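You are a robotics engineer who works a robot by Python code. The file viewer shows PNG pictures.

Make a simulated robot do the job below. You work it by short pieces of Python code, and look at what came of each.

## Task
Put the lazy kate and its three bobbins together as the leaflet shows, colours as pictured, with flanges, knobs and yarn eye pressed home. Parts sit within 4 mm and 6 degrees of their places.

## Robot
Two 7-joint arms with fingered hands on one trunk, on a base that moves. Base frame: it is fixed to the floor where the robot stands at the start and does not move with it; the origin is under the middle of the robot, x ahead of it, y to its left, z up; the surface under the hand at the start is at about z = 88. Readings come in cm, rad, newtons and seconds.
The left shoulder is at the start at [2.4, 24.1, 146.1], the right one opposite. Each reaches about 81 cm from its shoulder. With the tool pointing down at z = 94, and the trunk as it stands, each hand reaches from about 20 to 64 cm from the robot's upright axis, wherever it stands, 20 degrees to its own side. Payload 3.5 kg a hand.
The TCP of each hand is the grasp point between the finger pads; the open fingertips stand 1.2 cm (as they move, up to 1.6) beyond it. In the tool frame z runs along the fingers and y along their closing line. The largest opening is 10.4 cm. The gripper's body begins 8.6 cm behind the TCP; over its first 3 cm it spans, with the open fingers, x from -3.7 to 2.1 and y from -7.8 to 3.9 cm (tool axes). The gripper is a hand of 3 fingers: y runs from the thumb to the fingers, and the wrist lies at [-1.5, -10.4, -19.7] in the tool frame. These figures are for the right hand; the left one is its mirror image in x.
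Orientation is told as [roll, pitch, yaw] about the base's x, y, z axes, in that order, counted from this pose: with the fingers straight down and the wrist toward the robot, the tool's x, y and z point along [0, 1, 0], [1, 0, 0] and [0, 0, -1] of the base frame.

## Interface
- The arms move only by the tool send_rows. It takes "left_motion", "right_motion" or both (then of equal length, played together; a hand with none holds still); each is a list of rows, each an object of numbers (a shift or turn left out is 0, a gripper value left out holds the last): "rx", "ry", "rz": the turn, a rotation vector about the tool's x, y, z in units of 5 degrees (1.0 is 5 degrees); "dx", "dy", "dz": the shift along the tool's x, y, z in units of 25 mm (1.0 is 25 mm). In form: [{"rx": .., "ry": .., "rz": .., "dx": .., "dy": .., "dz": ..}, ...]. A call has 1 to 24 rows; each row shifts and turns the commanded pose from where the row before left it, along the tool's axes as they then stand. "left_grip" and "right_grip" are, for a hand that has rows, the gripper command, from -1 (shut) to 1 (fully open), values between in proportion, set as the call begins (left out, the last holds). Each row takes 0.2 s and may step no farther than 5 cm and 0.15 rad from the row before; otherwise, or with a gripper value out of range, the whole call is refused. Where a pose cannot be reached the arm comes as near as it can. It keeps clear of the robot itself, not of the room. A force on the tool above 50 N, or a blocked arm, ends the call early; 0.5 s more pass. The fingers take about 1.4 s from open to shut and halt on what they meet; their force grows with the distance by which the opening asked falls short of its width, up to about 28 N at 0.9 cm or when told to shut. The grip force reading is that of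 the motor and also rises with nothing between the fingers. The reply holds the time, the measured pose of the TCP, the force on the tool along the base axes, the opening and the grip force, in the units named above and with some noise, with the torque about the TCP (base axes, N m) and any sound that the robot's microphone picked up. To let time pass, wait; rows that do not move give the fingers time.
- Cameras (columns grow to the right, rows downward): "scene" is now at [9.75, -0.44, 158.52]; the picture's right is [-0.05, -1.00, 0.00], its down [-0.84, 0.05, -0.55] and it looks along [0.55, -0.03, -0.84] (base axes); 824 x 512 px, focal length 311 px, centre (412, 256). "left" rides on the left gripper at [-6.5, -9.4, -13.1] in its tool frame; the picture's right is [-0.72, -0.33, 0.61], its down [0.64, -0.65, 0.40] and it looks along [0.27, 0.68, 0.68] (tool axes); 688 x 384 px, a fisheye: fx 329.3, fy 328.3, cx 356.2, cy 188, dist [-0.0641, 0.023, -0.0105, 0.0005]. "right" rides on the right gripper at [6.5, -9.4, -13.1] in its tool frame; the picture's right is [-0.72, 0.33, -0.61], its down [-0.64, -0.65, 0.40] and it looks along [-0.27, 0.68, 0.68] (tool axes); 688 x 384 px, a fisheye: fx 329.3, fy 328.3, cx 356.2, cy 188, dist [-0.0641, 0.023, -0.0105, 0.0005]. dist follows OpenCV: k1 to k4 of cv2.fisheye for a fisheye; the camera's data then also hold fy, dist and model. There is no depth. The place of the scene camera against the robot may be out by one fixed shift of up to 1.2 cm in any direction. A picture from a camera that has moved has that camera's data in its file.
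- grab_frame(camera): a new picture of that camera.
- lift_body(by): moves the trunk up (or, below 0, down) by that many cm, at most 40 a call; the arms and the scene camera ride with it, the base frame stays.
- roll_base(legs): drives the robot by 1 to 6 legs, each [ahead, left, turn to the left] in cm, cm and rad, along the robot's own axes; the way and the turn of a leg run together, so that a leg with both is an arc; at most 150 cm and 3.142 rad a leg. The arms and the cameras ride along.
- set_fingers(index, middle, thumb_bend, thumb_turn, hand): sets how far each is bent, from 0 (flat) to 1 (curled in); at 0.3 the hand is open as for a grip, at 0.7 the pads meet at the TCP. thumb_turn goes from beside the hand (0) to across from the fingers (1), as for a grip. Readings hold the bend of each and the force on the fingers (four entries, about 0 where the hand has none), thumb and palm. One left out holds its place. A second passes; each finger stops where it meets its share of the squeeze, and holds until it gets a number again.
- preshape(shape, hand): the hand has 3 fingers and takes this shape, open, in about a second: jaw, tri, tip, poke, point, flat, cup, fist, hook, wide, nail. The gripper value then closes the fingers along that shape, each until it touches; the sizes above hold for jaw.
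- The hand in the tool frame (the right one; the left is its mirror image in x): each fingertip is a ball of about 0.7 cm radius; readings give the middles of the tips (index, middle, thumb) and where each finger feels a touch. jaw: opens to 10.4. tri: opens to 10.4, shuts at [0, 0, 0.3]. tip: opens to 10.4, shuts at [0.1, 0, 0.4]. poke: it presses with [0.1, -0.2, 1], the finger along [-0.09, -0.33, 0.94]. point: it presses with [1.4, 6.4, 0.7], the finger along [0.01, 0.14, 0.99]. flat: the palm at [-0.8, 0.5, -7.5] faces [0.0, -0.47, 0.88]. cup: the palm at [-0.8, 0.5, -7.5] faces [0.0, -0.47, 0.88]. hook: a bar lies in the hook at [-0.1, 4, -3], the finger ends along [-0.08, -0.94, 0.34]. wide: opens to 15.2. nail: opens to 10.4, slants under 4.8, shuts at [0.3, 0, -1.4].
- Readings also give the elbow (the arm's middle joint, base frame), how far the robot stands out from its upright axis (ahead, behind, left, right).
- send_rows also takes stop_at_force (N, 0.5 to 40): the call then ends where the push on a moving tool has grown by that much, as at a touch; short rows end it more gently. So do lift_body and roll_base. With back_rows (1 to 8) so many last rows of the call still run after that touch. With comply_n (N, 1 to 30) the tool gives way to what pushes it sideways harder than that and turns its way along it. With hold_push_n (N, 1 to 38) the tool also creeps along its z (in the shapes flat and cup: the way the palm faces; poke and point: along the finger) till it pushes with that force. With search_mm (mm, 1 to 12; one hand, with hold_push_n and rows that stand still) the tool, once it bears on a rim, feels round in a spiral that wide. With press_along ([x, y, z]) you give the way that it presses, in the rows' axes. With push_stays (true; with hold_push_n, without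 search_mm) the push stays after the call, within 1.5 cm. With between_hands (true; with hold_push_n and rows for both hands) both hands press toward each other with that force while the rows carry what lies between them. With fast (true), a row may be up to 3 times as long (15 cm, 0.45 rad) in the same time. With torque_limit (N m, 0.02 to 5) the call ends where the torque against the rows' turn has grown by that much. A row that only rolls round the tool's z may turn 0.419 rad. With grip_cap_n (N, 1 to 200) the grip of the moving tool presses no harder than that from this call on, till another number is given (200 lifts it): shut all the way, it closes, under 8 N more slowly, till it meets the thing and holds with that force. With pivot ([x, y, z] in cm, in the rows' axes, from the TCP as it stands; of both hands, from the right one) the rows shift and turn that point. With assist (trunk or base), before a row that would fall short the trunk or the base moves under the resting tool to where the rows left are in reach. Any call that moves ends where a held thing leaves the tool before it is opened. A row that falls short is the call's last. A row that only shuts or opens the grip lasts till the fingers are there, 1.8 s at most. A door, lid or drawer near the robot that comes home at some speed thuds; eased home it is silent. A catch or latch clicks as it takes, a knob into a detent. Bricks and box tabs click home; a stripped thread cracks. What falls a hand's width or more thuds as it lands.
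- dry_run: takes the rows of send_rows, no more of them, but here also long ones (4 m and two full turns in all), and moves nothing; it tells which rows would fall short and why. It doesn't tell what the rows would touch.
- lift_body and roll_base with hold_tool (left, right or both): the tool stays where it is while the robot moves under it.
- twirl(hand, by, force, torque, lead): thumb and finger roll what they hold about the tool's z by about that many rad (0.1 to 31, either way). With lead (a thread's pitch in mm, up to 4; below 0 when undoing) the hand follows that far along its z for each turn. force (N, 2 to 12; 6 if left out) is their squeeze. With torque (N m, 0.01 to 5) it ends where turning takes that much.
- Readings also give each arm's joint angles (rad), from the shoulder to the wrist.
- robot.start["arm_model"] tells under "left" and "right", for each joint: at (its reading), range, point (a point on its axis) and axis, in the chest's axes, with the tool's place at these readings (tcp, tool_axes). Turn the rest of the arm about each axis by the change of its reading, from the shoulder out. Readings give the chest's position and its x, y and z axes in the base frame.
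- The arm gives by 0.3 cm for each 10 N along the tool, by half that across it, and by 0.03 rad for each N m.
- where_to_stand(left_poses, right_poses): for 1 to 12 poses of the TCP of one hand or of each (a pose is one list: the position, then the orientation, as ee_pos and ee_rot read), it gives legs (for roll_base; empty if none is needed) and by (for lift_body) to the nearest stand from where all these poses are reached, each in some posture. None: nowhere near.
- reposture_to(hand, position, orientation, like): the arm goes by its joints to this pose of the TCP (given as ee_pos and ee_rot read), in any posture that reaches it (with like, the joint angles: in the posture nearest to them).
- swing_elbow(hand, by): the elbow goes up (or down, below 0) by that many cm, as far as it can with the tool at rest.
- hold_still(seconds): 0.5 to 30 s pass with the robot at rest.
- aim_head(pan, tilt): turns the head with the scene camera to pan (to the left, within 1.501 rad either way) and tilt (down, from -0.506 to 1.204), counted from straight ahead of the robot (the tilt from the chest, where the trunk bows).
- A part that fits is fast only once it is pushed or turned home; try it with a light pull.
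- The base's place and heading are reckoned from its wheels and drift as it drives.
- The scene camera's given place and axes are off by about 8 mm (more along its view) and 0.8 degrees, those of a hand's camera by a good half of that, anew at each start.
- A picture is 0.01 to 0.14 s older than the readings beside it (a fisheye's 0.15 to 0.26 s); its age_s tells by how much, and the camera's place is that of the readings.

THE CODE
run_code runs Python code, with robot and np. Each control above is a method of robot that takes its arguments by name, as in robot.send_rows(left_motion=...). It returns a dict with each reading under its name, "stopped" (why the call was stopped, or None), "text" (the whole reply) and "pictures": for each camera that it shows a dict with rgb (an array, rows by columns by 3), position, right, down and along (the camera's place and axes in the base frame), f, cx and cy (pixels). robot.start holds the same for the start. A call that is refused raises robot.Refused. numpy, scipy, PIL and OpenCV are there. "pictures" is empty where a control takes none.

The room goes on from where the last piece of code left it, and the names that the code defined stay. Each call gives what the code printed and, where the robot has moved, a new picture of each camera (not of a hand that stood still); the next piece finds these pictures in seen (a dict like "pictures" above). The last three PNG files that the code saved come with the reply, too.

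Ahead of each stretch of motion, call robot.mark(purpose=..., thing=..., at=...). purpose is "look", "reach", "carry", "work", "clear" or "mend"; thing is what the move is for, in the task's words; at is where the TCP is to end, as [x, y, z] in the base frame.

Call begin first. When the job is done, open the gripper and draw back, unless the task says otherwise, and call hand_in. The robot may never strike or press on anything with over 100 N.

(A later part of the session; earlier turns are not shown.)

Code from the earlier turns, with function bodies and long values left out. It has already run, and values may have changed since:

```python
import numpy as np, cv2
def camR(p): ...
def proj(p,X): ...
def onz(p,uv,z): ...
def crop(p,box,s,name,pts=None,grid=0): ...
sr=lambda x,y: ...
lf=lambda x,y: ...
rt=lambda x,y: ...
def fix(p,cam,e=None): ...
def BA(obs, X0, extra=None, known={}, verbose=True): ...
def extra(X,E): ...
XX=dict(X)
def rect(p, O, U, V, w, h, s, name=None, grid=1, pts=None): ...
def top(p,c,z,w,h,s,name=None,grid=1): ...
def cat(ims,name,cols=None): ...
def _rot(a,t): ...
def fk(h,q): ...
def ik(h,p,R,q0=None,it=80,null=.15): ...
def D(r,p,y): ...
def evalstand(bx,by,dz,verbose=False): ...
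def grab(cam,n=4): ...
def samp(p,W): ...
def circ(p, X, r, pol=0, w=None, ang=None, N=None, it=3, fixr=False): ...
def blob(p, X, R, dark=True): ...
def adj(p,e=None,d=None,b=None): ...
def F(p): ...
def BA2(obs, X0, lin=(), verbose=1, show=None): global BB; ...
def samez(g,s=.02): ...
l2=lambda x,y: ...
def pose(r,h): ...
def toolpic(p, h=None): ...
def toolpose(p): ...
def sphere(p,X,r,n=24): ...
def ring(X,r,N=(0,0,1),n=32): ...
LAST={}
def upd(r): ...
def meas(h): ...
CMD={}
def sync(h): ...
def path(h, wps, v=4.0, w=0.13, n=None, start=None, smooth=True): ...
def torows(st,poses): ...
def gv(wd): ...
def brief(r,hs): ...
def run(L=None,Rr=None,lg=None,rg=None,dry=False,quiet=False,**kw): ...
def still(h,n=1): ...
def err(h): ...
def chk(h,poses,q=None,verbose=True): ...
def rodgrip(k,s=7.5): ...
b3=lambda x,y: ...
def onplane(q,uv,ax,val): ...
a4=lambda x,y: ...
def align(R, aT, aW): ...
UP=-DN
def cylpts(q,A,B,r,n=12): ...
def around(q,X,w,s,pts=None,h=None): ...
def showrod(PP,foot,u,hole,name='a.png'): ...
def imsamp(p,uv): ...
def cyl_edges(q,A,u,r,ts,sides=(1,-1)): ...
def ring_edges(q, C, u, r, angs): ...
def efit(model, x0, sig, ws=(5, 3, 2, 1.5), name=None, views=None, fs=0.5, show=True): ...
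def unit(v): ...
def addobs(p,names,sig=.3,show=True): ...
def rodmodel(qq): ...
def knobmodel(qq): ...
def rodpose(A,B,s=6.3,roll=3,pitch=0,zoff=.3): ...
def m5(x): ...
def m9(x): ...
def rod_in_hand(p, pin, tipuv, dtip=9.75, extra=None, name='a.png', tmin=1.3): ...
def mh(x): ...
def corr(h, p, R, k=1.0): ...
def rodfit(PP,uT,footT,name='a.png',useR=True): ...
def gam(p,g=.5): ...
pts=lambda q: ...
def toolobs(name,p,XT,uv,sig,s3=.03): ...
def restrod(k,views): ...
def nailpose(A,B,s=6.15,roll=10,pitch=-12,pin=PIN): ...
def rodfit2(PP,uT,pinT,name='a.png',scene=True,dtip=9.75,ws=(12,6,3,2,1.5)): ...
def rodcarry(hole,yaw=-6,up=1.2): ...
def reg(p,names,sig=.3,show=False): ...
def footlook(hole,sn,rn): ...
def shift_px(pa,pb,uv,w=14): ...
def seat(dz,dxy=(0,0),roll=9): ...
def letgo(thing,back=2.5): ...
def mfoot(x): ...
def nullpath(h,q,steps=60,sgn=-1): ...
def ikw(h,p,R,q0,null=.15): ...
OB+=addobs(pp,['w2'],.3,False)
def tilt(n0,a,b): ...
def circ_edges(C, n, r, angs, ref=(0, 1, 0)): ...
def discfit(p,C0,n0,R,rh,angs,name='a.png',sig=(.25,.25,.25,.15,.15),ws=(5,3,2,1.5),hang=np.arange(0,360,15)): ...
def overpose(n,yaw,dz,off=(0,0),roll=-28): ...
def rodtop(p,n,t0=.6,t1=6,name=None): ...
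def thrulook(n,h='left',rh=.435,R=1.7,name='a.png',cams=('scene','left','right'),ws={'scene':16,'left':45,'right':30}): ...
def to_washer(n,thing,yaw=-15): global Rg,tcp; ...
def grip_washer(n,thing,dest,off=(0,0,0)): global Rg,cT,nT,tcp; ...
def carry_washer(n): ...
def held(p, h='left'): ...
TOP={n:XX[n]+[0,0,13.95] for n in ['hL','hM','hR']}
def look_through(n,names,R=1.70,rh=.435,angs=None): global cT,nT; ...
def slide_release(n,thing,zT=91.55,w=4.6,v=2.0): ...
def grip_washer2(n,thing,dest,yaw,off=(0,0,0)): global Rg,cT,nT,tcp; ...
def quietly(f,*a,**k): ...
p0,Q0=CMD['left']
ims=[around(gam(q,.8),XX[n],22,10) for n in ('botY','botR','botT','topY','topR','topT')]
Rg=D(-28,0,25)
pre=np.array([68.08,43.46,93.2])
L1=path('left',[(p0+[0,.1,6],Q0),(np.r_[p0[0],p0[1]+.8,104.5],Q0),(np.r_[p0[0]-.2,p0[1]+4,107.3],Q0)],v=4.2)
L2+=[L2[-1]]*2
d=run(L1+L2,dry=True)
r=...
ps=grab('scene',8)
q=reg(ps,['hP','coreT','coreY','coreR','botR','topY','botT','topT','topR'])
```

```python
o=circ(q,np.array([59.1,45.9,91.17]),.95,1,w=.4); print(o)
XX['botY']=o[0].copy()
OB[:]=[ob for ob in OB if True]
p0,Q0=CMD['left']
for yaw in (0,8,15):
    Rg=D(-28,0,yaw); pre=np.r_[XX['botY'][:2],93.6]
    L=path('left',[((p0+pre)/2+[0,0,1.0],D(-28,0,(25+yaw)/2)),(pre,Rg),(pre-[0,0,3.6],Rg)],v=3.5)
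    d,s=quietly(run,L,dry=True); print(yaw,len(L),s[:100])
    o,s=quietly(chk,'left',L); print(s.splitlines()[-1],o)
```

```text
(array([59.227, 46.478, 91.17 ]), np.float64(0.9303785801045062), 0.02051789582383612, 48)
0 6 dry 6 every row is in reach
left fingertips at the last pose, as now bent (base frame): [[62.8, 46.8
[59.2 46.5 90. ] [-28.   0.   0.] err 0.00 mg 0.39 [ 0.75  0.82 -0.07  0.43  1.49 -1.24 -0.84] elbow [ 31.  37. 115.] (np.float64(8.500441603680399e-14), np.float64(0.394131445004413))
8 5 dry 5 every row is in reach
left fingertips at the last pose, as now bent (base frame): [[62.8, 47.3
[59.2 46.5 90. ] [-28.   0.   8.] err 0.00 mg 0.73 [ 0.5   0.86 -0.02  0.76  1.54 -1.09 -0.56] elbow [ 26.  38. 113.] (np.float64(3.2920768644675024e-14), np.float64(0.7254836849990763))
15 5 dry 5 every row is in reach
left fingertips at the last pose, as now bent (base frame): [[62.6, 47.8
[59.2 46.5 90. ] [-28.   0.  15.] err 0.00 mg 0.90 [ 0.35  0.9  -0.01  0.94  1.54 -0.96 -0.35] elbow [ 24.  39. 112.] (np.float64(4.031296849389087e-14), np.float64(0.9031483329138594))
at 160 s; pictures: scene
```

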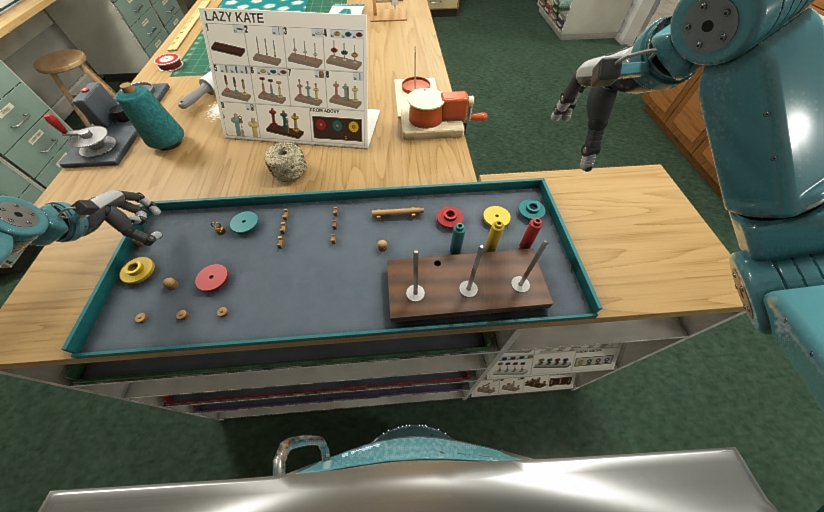

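```python
robot.mark(purpose='reach',thing='yellow bottom flange',at=[XX['botY'][0],XX['botY'][1],90.1])
r=robot.preshape(shape='tip',hand='left'); upd(r); print(r['left_fingertips'],r['left_gripper_width'])
yaw=12; Rg=D(-28,0,yaw); pre=np.r_[XX['botY'][:2],92.8]+[0,.15,0]
L=path('left',[((p0+pre)/2+[0,0,.7],D(-28,0,(25+yaw)/2)),(pre,Rg)],v=3.0); L+=[L[-1]]*3
r=run(L,lg=gv(7.0)); print(err('left'),r['left_joint angles'],r['left_fingertips'],r['left_bend'])
P17=grab('left',8); q=F(P17)
around(gam(q,.8),XX['botY'],70,6,np.vstack([proj(q,ring(XX['botY'],.95)),proj(q,ring(XX['botY']-[0,0,1],3.0,n=48))])).save('a.png')
```

```text
[[0.0, 5.85, 0.23], [0.95, -0.46, -4.75], [-0.09, -5.9, 0.25]] 9.94
t 162.8 stopped None
 left pos [59.41, 46.41, 92.79] rpy [-28.   -0.4  11.7] F [0.8, 0.5, 0.1] T [-0.03, -0.02, 0.0] w 7.24 gf 0.1 ff [0.0, 0.1, 0.0, 0.0, 0.1, 0.0]
 left_mean force: [-0.27, -0.03, 0.04]
 right_mean force: [-0.19, -0.2, 0.25]
 left joints allow a turn about the tool's z of: [0.349, -1.92]
(array([ 0.25 , -0.17 , -0.024]), array([ 0.07, -0.4 , -0.4 ])) [0.546, 1.175, -0.663, 0.97, 2.117, -0.768, -0.45] [[0.05, 4.17, 0.39], [0.87, -0.38, -4.63], [-0.07, -4.27, 0.29]] [0.43, 0.93, 0.41, 1.0]
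at 163 s; pictures: scene, left, a.png
```

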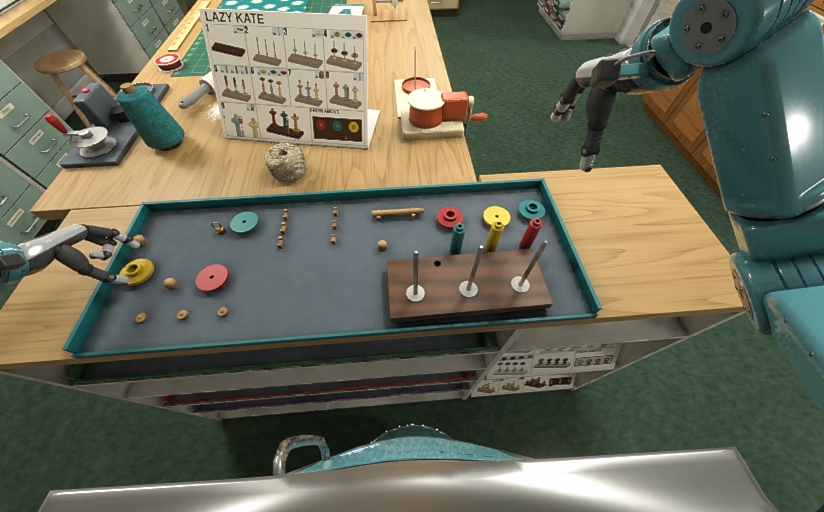

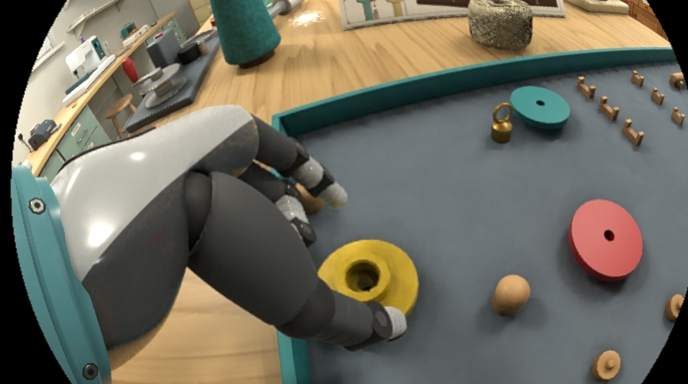

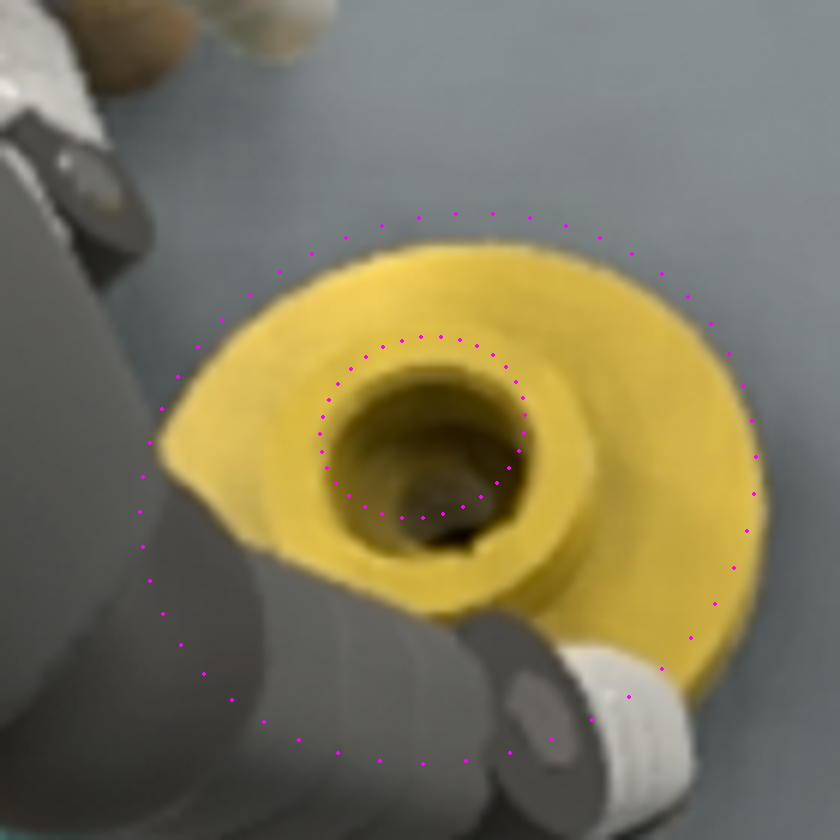

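```python
P17=grab('left',16); 
a=crop(gam(P17,.55),(335,250,397,305),14,None)
pr=grab('right',16); qr=F(pr)
b=around(gam(qr,.6),XX['botR'],24,16); 
cat([a,b],'a.png')
ims=[around(gam(qr,.7),XX[n]-[0,0,5],50,6) for n in ('coreT','coreY','coreR')]
cat(ims,'b.png')
from PIL import Image
Image.fromarray(pr['rgb']).resize((1376,768),Image.LANCZOS).save('c.png')
```

```text
at 163 s; pictures: a.png, b.png, c.png
```

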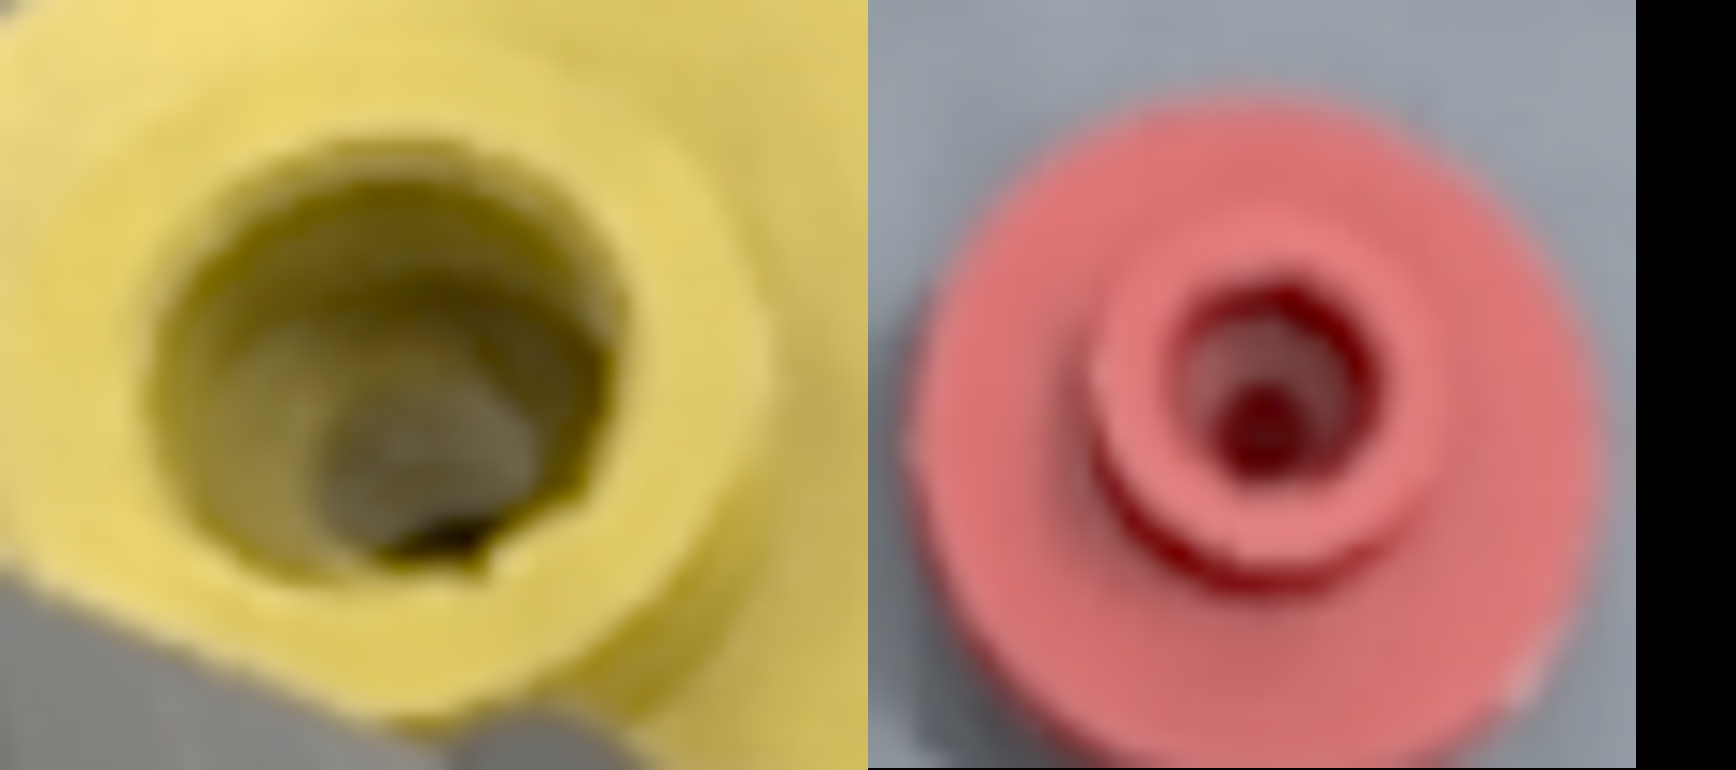

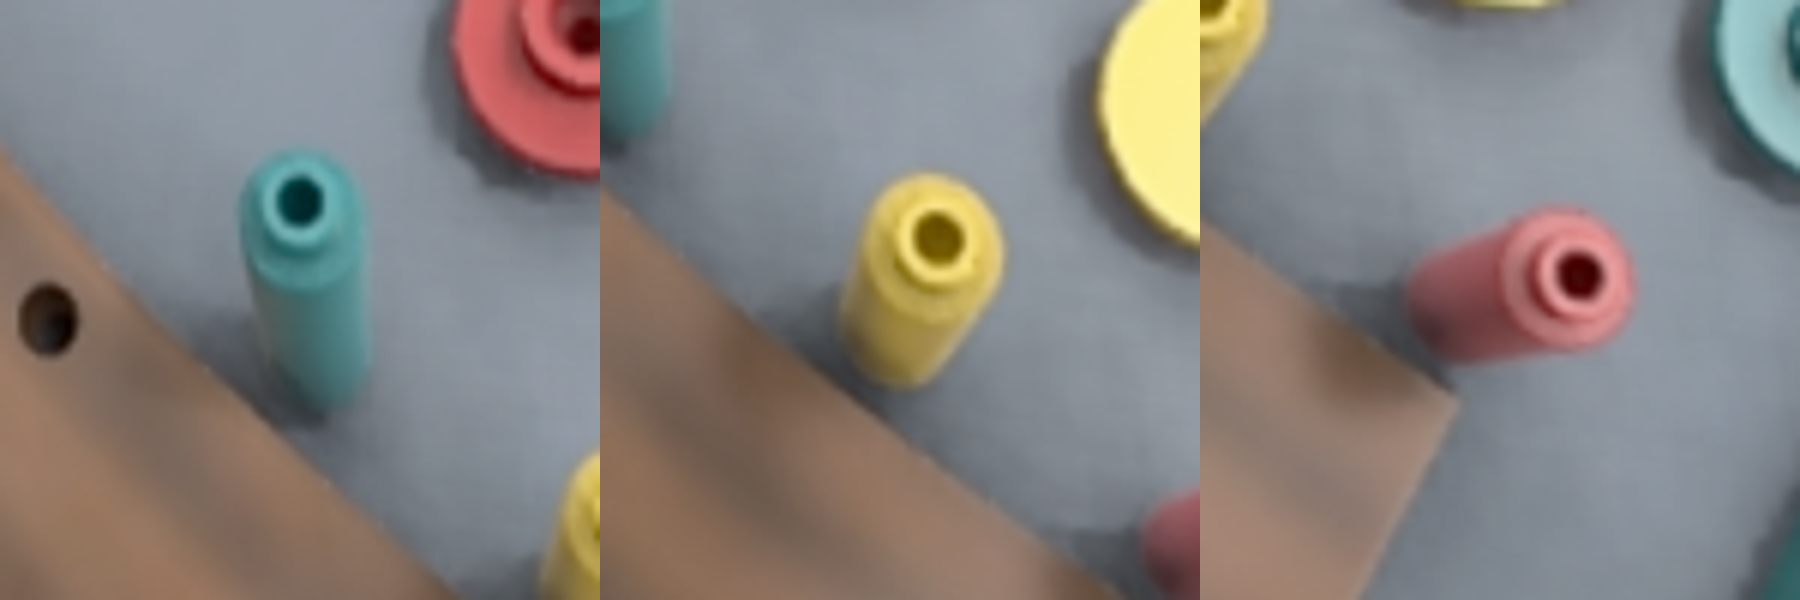

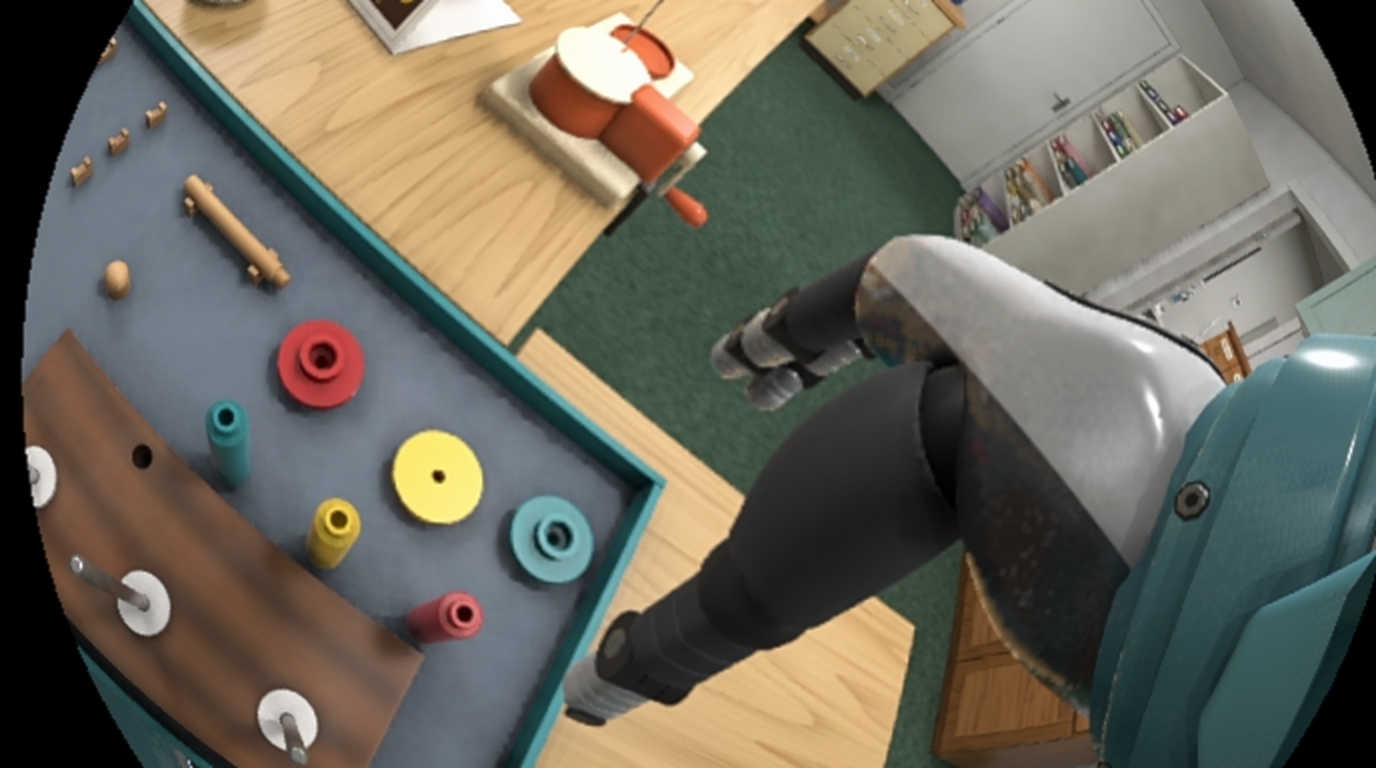

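```python
ql=reg(P17,['topR','topT'],show=True)
ps=grab('scene',12); qs=reg(ps,['hP','coreT','coreY','coreR','botR','topY','botT','topT','topR'])
def mfl(x):
    C=np.r_[x[0],x[1],0]; zt,zh,zb,R,ro,ri=x[2:8]; Z=lambda z:C+[0,0,z]
    return [(ql,*circ_edges(Z(zt),UP,R,np.arange(10,165,6))),(ql,*circ_edges(Z(zh),UP,ri,np.r_[np.arange(-60,120,15)])),(ql,*circ_edges(Z(zh),UP,ro,np.arange(160,250,10))),
            (ql,*circ_edges(Z(zb),UP,R,np.arange(200,215,5))),
            (qs,*circ_edges(Z(zt),UP,R,np.arange(80,140,8))),(qs,*circ_edges(Z(zb),UP,R,np.arange(160,290,8))),(qs,*circ_edges(Z(zt),UP,R,np.arange(160,290,8)))]
x=efit(mfl,np.r_[XX['botY'][:2]+[-.3,0],90.2,91.18,89.4,3.0,1.5,.95],[.4,.4,.3,.3,.3,.1,.1,.1],ws=(4,2.5,1.5,1.2),name='a.png')
```

```text
left topR [-0.22  0.05] 0.44 0.006 48
left topT [-0.24 -0.13] 0.42 0.013 48
reg left 2 [-0.03 -0.15  0.07] [-0.02 -0.09 -0.07] px 1.15
reg scene 9 [-0.01  0.   -0.  ] [0.01 0.   0.  ] px 0.17
fit [58.977 46.546 90.232 91.135 89.511  3.013  1.497  0.918] sd [0.03  0.012 0.04  0.066 0.053 0.015 0.022 0.017] med px 0.18 n 96
at 163 s; pictures: a.png
```

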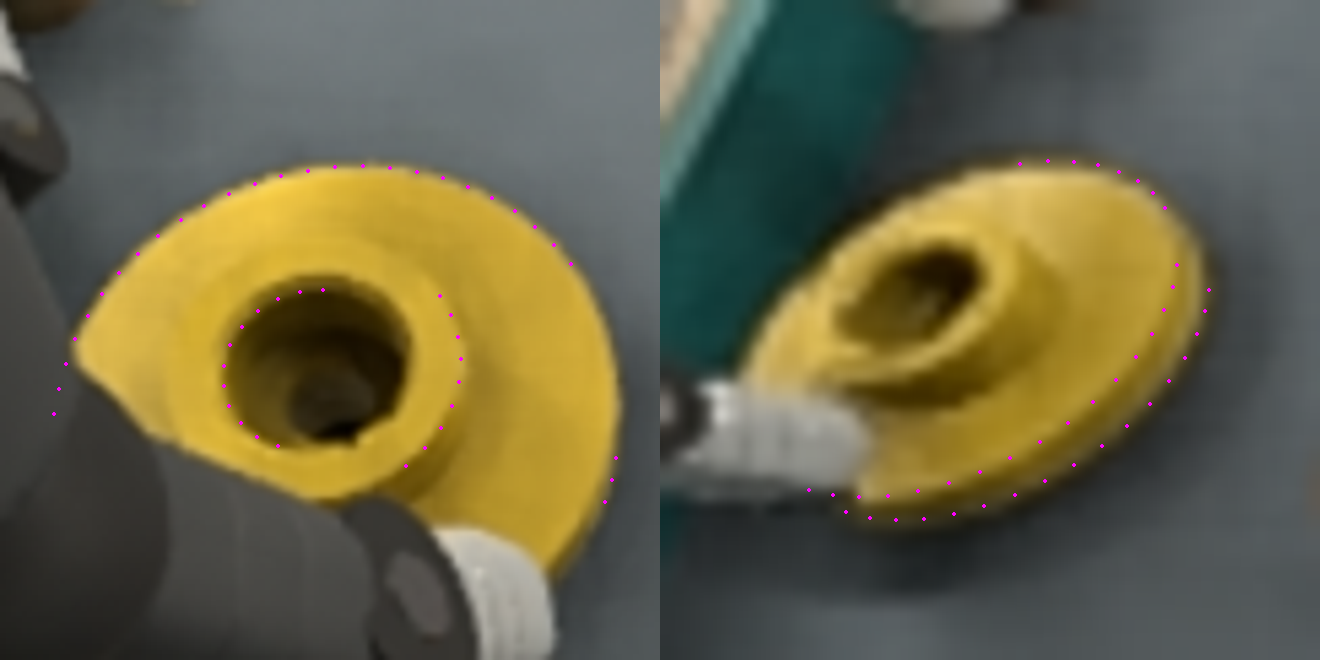

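```python
XX['botY']=np.r_[x[0],x[1],91.17]
def intool(p,W):
    q=F(p); qt=toolpic(p); Rw=camR(qt)@camR(q).T
    return qt['position']+Rw@(np.array(W)-q['position'])
PINF=np.array([0.0,-.05,.36])
Cm=np.r_[x[0],x[1],89.87]; ct=intool(P17,Cm); pc,Rc=CMD['left']; dlt=Rc@(ct-PINF); print(ct,dlt,pc+dlt,Cm-Rc@PINF)
tg=pc+dlt
L=path('left',[(tg+[0,0,1.3],Rc),(tg,Rc)],v=1.2); L+=[L[-1]]*2
r=run(L); print(err('left'),r.get('left_touch'))
P18=grab('left',8); qt=toolpic(P18); nT=Rc.T@UP
def flfit(p,C0,n0,name='a.png',sig=(.25,.25,.25,.1,.1),ws=(5,3,2,1.5),a1=np.r_[np.arange(25,150,6),np.arange(210,262,6)],hub=True,h='left'):
    # tool-frame fit of a bottom flange; C is the middle of the disc's top face
    qt=toolpic(p)
    def m(x):
        n=tilt(n0,x[3],x[4]); o=[(qt,*circ_edges(x[:3],n,3.01,a1))]
        if hub: o+=[(qt,*circ_edges(x[:3]+.94*n,n,.97,np.arange(0,360,20)))]
        else: o+=[(qt,*circ_edges(x[:3],n,.43,np.arange(0,360,20)))]
        return o
    x=efit(m,np.r_[C0,0,0],sig,ws=ws,name=name); return x[:3],tilt(n0,x[3],x[4])
around(gam(qt,.8),PINF,70,6,np.vstack([proj(qt,ring(PINF+.36*nT,3.01,nT,48)),proj(qt,ring(PINF+1.3*nT,.97,nT,24))])).save('a.png')
```

```text
[ 1.567 -0.644  2.517] [-0.659  0.239 -2.64 ] [58.568 46.867 90.16 ] [58.991 46.721 90.188]
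t 164.1 stopped None
 left pos [58.72, 46.87, 90.13] rpy [-28.   -0.4  11.7] F [-0.2, 0.1, -0.2] T [0.02, -0.02, -0.01] w 7.24 gf 0.0 ff [0.0, 0.0, 0.0, 0.0, 0.1, 0.0]
 left_mean force: [-0.2, -0.51, -0.06]
 right_mean force: [0.16, 0.28, -0.13]
 left joints allow a turn about the tool's z of: [0.349, -1.92]
(array([ 0.17 , -0.071, -0.023]), array([ 0.09, -0.41, -0.38])) None
at 164 s; pictures: scene, left, a.png
```

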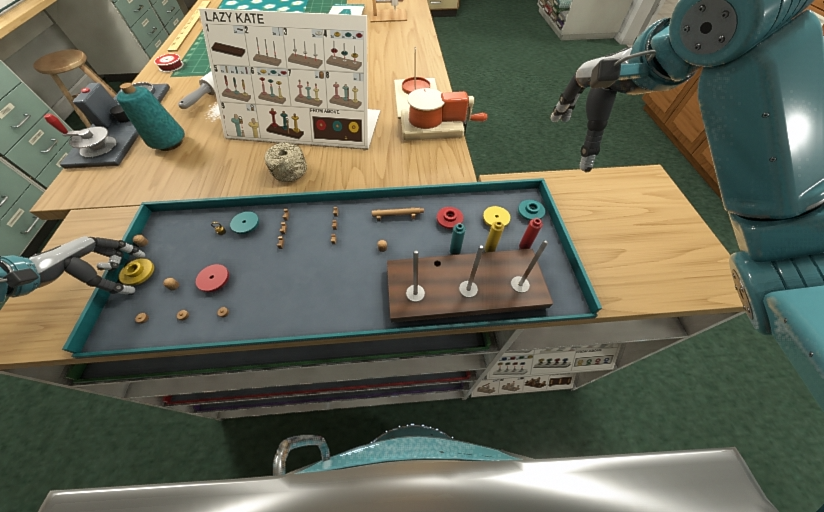

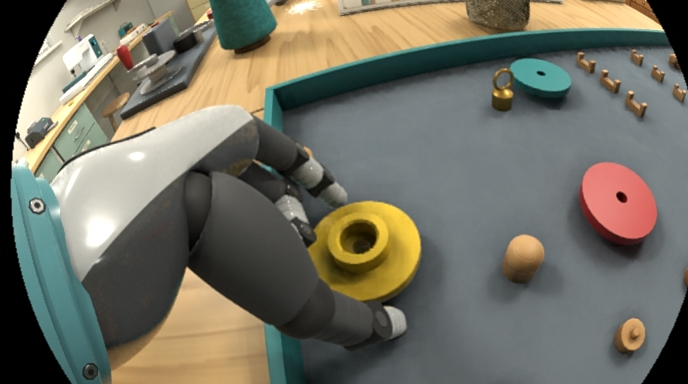

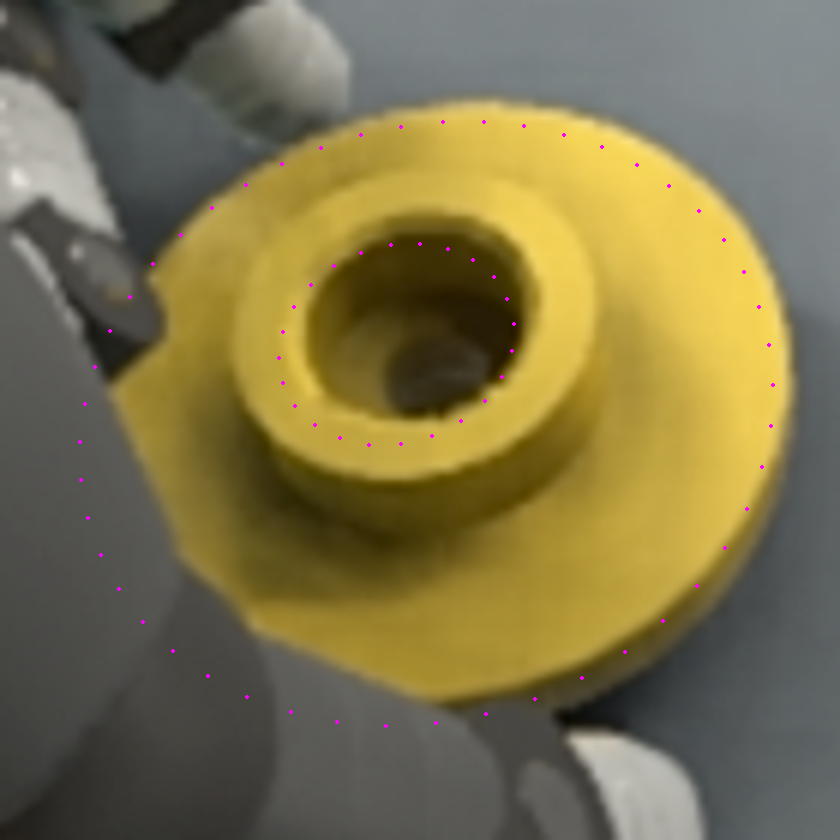

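```python
A1=np.r_[np.arange(40,170,6),np.arange(200,262,6)]
C,n=flfit(P18,PINF+.36*nT+[-.2,.2,0],nT,a1=A1,sig=(.3,.3,.3,.02,.02)); print(C-.36*n-PINF,Rc@(C-.36*n-PINF),Rc@n)
pt,Rt=toolpose(P18); print(pt+Rt@C, LAST['left_fingertips'])
```

```text
fit [-0.294  0.19   0.347 -0.017  0.006] sd [0.021 0.035 0.057 0.011 0.012] med px 0.17 n 47
[-0.13   0.237  0.308] [ 0.286 -0.205 -0.21 ] [0.002 0.018 1.   ]
[59.01  46.421 89.971] [[0.05, 4.17, 0.39], [0.87, -0.38, -4.63], [-0.07, -4.27, 0.29]]
at 164 s; pictures: a.png
```

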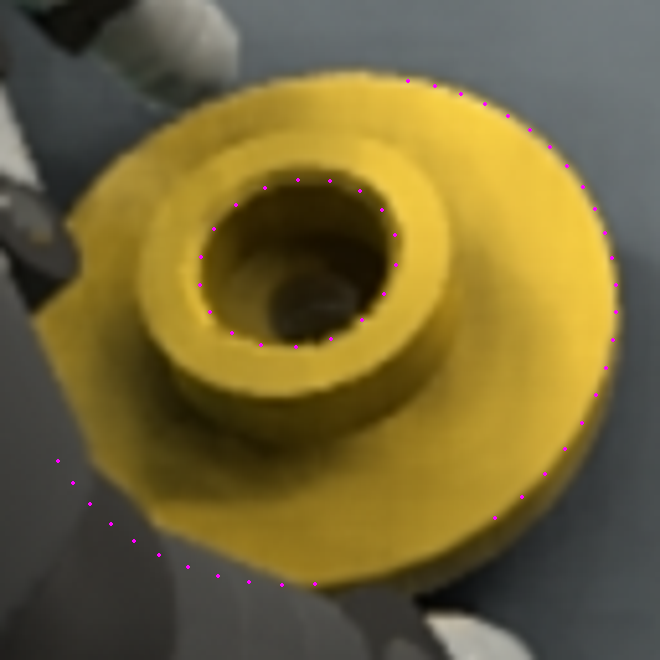

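```python
A1=np.r_[np.arange(-48,-14,5),np.arange(10,178,6)]
def flfit(p,C0,n0,name='a.png',sig=(.25,.25,.25,.1,.1),ws=(5,3,2,1.5),a1=None,hub=True,mir=1):
    # tool-frame fit of a flange; C is the middle of the disc's top face
    qt=toolpic(p); a1=(A1 if a1 is None else a1)*mir
    def m(x):
        n=tilt(n0,x[3],x[4]); o=[(qt,*circ_edges(x[:3],n,3.01,a1))]
        if hub: o+=[(qt,*circ_edges(x[:3]+.96*n,n,.97,np.arange(0,360,20))),(qt,*circ_edges(x[:3]+.96*n,n,1.5,mir*np.arange(100,270,10)))]
        else: o+=[(qt,*circ_edges(x[:3],n,.43,np.arange(0,360,20)))]
        return o
    x=efit(m,np.r_[C0,0,0],sig,ws=ws,name=name); return x[:3],tilt(n0,x[3],x[4])
C,n=flfit(P18,PINF+.36*nT+[-.2,.2,0],nT,sig=(.3,.3,.3,.01,.01)); print(C-.36*n-PINF,Rc@(C-.36*n-PINF),Rc@n)
pt,Rt=toolpose(P18); print(pt+Rt@C)
```

```text
fit [-0.356  0.073  0.115 -0.002  0.005] sd [0.017 0.031 0.046 0.005 0.005] med px 0.13 n 71
[-0.188  0.121  0.073] [ 0.16  -0.171  0.024] [0.004 0.003 1.   ]
[58.883 46.45  90.204]
at 164 s; pictures: a.png
```

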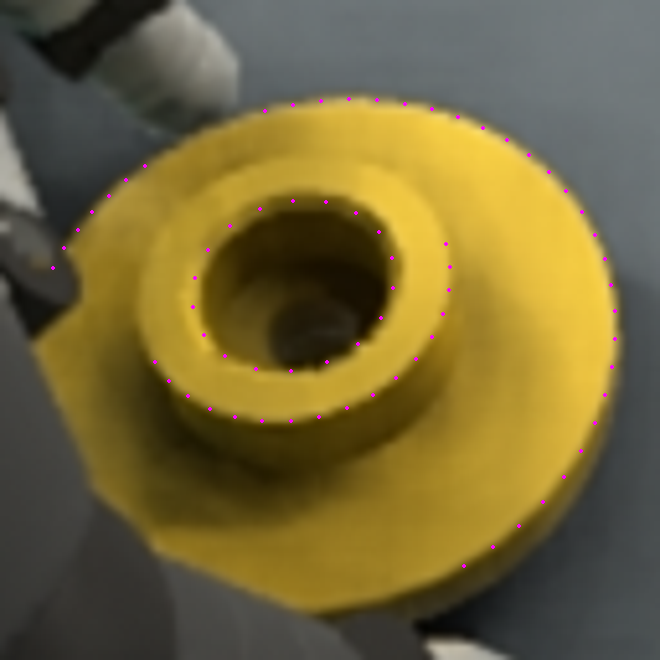

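```python
pc,Rc=CMD['left']; tg=pc+[.13,-.15,0]
r=run([(tg,Rc)],quiet=True)
r=run(still('left',2),lg=-1,grip_cap_n=7); print(r['left_fingertips'],r.get('left_touch'))
T=r.get('left_touch')
if T and T[0] and T[2]:
    robot.mark(purpose='carry',thing='yellow bottom flange',at=list(XX['hL']+[0,0,1.5]))
    r=run(path('left',[(tg+[0,-.3,3.0],Rc)],v=1.0)+[(tg+[0,-.3,3.0],Rc)]); print(r['left_fingertips'],r.get('left_touch'))
    cT,nT=flfit(grab('left',8),PINF+.36*nT,nT); print(cT,Rc@nT,Rc@(cT-.36*nT-PINF))
    ps=grab('scene',8); crop(gam(ps,.8),(80,220,190,310),8,'b.png')
```

```text
t 166.6 stopped None
 left pos [58.76, 46.7, 90.06] rpy [-28.   -0.4  11.7] F [0.0, -0.4, 0.4] T [0.02, -0.03, 0.0] w 5.06 gf 7.0 ff [6.1, 0.0, 0.0, 0.0, 6.2, 0.1]
 left_mean force: [-0.06, -0.07, 0.0]
 left_touch: [[-0.08, 2.46, 0.38], None, [0.01, -3.3, 0.25]]
 right_mean force: [0.26, 0.03, 0.02]
 left joints allow a turn about the tool's z of: [0.349, -1.92]
[[-0.02, 3.04, 0.48], [0.86, -0.29, -5.36], [0.06, -3.84, 0.34]] [[-0.08, 2.46, 0.38], None, [0.01, -3.3, 0.25]]
t 168.0 stopped None
 left pos [58.87, 46.45, 93.22] rpy [-28.1  -0.3  11.7] F [0.1, -0.6, 0.0] T [0.01, 0.01, 0.01] w 5.12 gf 6.9 ff [6.1, 0.0, 0.1, 0.0, 6.0, 0.0]
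 left_touch: [[0.0, 2.52, 0.36], None, [0.08, -3.26, 0.28]]
 left joints allow a turn about the tool's z of: [0.349, -1.92]
[[0.02, 2.91, 0.41], [0.89, -0.23, -5.79], [0.06, -3.84, 0.34]] [[0.0, 2.52, 0.36], None, [0.08, -3.26, 0.28]]
fit [-0.148 -0.304  0.084  0.007  0.011] sd [0.02  0.036 0.052 0.005 0.007] med px 0.18 n 69
[-0.148 -0.304  0.084] [ 0.012 -0.004  1.   ] [-0.253 -0.052 -0.047]
at 168 s; pictures: scene, left, a.png, b.png
```

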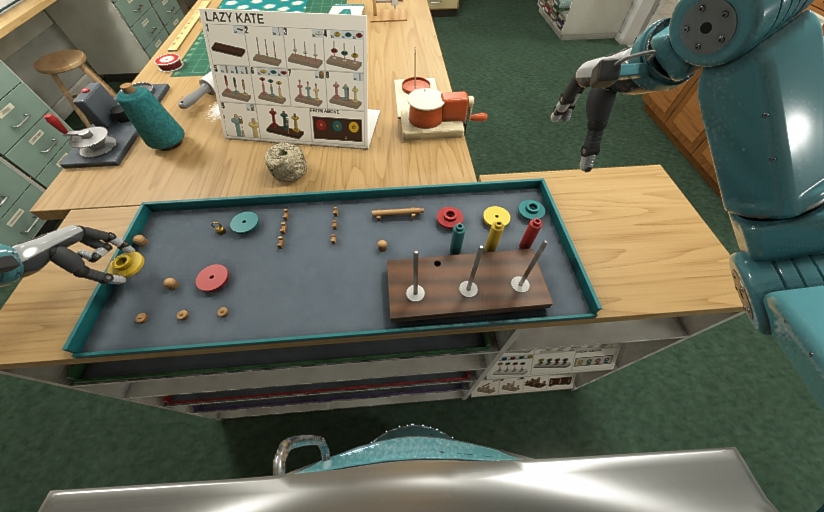

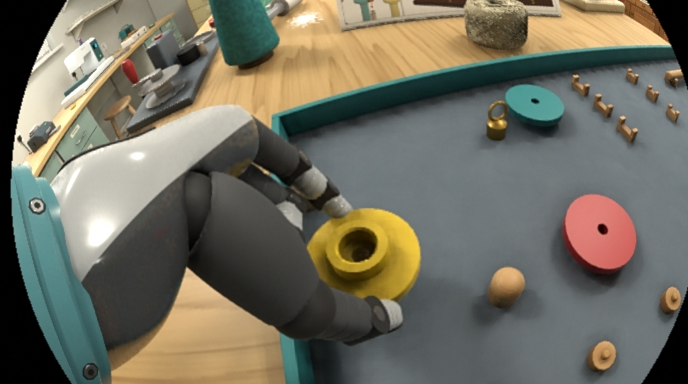

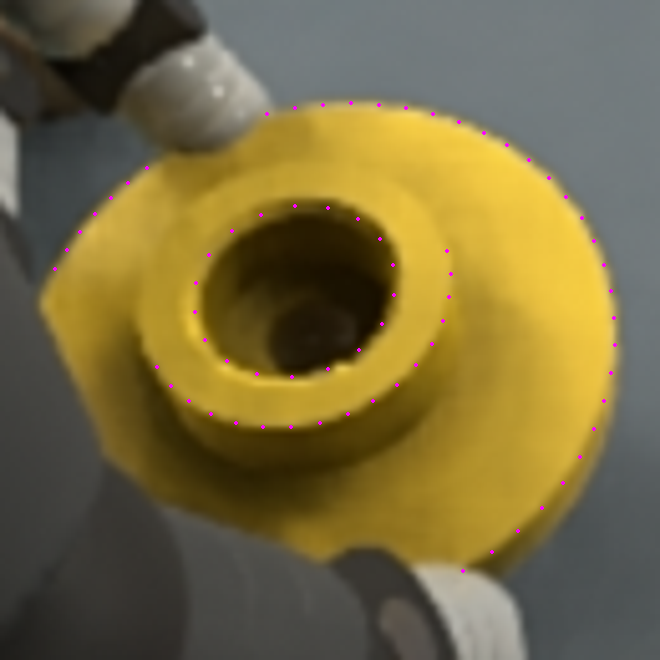

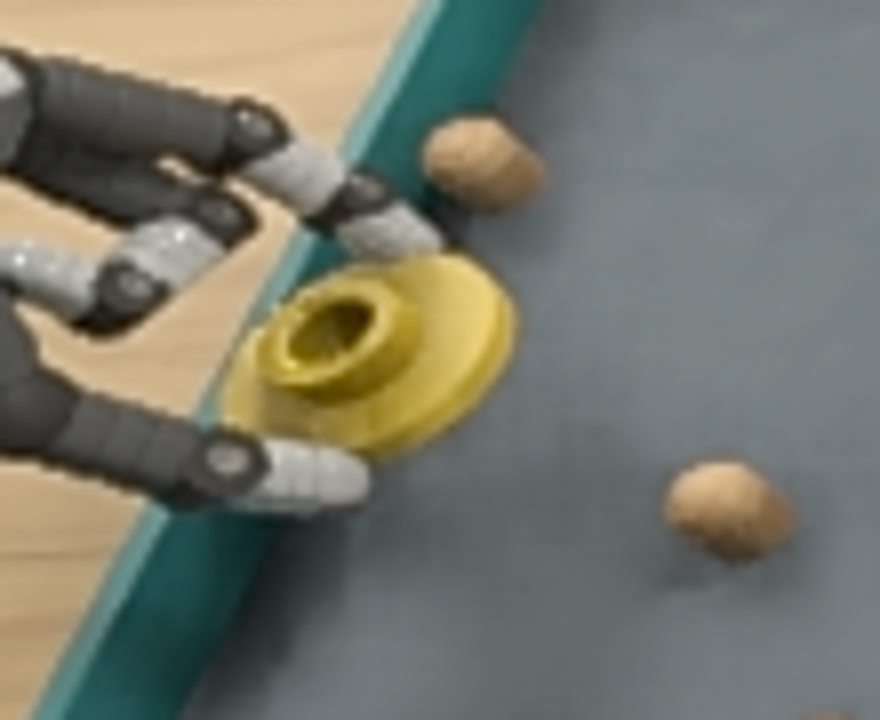

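```python
SN=['hP','coreT','coreY','coreR','botR','topY','botT','topT','topR']
n='hL'; T,Rp=overpose(n,3,2.2); p0,Q0=CMD['left']
L=path('left',[(p0+[-.5,-3,4.5],Q0),([53,12,107.5],D(-28,0,0)),(T+[-.1,3.5,1.3],Rp),(T,Rp)],v=4.2); L+=[L[-1]]*3
print(np.round([p for p,_ in L],1)[-9:-2])
d=run(L,dry=True); o,s=quietly(chk,'left',L); print(s.splitlines()[-1],o)
if 'every row' in d['text']:
    r=run(L); print(err('left'),r['left_joint angles'],r['left_elbow'])
```

```text
[[ 52.8   7.9 108. ]
 [ 52.5   3.8 108.5]
 [ 52.4  -0.3 108.8]
 [ 52.3  -4.4 109. ]
 [ 52.3  -8.3 108.6]
 [ 52.4 -10.  107.8]
 [ 52.4 -10.  107.8]]
dry 19 every row is in reach
left fingertips at the last pose, as now bent (base frame): [[55.3, -10.0, 107.5], [51.9, -6.4, 112.5], [48.6, -10.3, 107.5]]
[ 52.4 -10.  107.8] [-28.  -1.   3.] err 0.00 mg 0.22 [ 1.2   0.49 -1.35  2.3   0.55 -1.48  1.84] elbow [ 42.  27. 118.] (np.float64(4.1648595212363355e-14), np.float64(0.08069513492045566))
t 171.9 stopped None
 left pos [52.27, -10.15, 107.85] rpy [-28.4  -1.    2.6] F [-0.9, -0.2, -0.6] T [-0.02, -0.02, -0.02] w 5.25 gf 6.7 ff [5.9, 0.0, 0.1, 0.0, 5.9, 0.0]
 left_mean force: [0.46, -0.06, -0.55]
 left_touch: [[0.05, 2.59, 0.42], None, [0.12, -3.35, 0.25]]
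 right_mean force: [0.08, -0.3, 0.03]
 left joints allow a turn about the tool's z of: [1.222, -1.396]
(array([ 0.105, -0.146,  0.037]), array([ 0.19, -0.27, -0.36])) [0.908, 0.382, -1.07, 2.306, 0.438, -1.637, 1.571] [38.48, 24.84, 110.91]
at 172 s; pictures: scene, left
```

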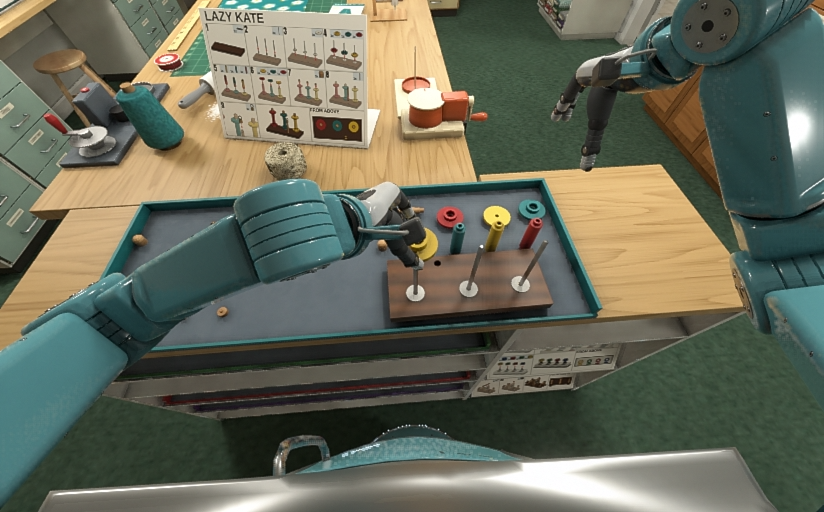

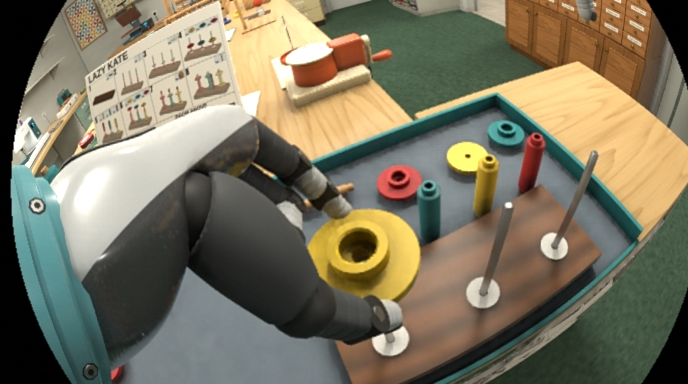

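```python
def heldW(p):
    q=F(p); qt=toolpic(p); Rw=camR(q)@camR(qt).T
    return q['position']+Rw@(cT-qt['position']),Rw@nT
def line_up(n,names,depth,cam='left',hub=True,mir=1,others=('hL','hM','hR'),a1=None):
    global cT,nT
    pl=grab(cam,10); q=reg(pl,names)
    cT,nT=flfit(pl,cT,nT,name='b.png',sig=(.1,.1,.1,.03,.03),hub=hub,mir=mir,a1=a1); C,N=heldW(pl); B=C-depth*N
    print('cT',cT,'bore end off',B-TOP[n],'N',N)
    ims=[]
    for m in others:
        uv=proj(q,TOP[m])
        if m!=n and 14<uv[0]<674 and 14<uv[1]<370: ims.append(around(gam(q,.8),TOP[m],14,14,np.vstack([proj(q,ring(TOP[m],.3,n=12)),cylpts(q,TOP[m],TOP[m]-[0,0,2],.35,8)])))
    if ims: cat(ims,'a.png')
    return B-TOP[n],pl
off,pl=line_up('hL',['coreT','coreY','coreR','botR','topY','botT'],1.56)
ps=grab('scene',8); qs=reg(ps,['hP','coreT','coreY','coreR','botR','topY','botT']); C,N=heldW(pl)
around(gam(qs,.8),TOP['hL'],32,12,np.vstack([proj(qs,ring(C,3.0,N,36)),cylpts(qs,TOP['hL'],XX['hL'],.35,14)])).save('c.png')
```

```text
reg left 6 [ 0.04  0.04 -0.02] [-0.03 -0.03  0.05] px 0.29
fit [-0.118 -0.309  0.133 -0.    -0.005] sd [0.016 0.027 0.04  0.005 0.005] med px 0.14 n 69
cT [-0.118 -0.309  0.133] bore end off [ 0.064 -0.144  0.598] N [-0.009 -0.004  1.   ]
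reg scene 7 [-0.01 -0.   -0.01] [ 0.01 -0.02  0.  ] px 0.09
at 172 s; pictures: b.png, a.png, c.png
```

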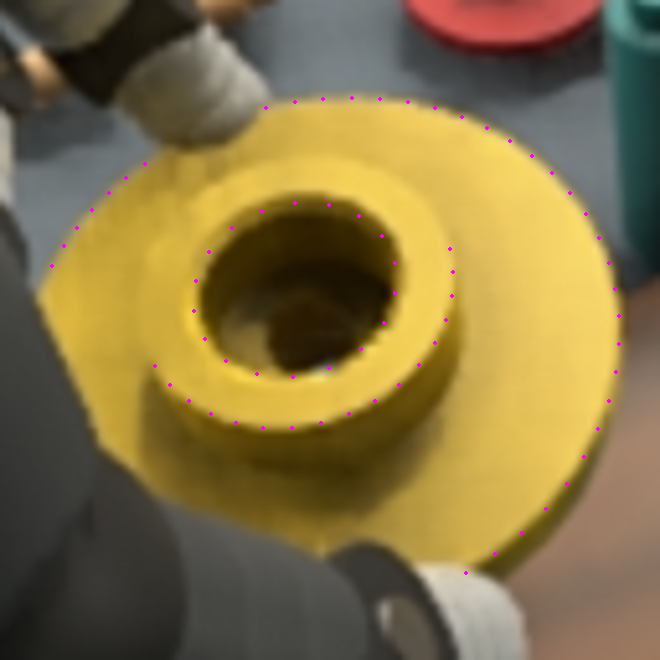

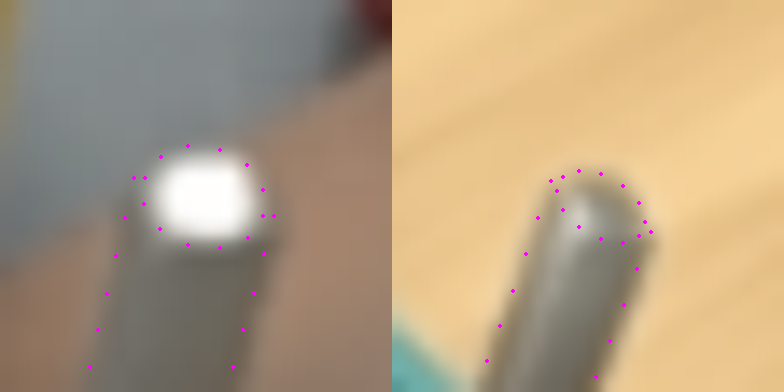

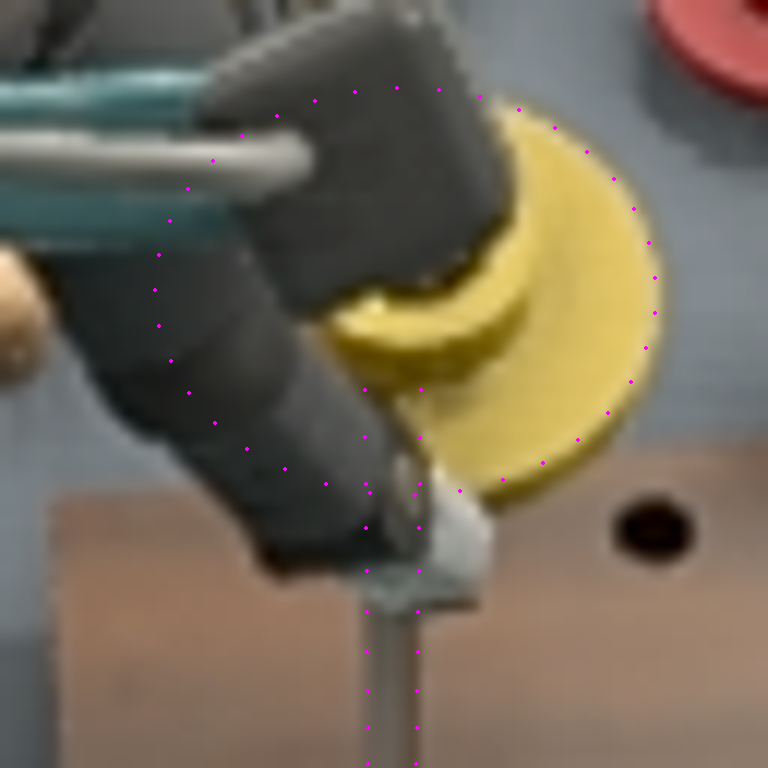

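```python
pc,Rc=CMD['left']; p1=pc+[-.05,.13,-.2]
r=run([(p1,Rc)]+path('left',[(p1+[0,0,-3.2],Rc)],v=.5,start=(p1,Rc)),stop_at_force=2.0)
pl=grab('left',6); crop(pl,(290,170,440,320),5,'a.png'); print(r.get('left_touch'))
```

```text
t 174.0 stopped None
 left pos [52.22, -9.82, 104.33] rpy [-28.4  -1.    2.6] F [0.2, 0.3, 0.0] T [0.02, 0.0, -0.03] w 5.08 gf 6.6 ff [5.9, 0.0, 0.0, 0.0, 5.9, 0.0]
 left_touch: [[-0.09, 2.47, 0.38], None, [0.18, -3.28, 0.26]]
 left joints allow a turn about the tool's z of: [1.222, -1.396]
[[-0.09, 2.47, 0.38], None, [0.18, -3.28, 0.26]]
at 174 s; pictures: scene, left, a.png
```

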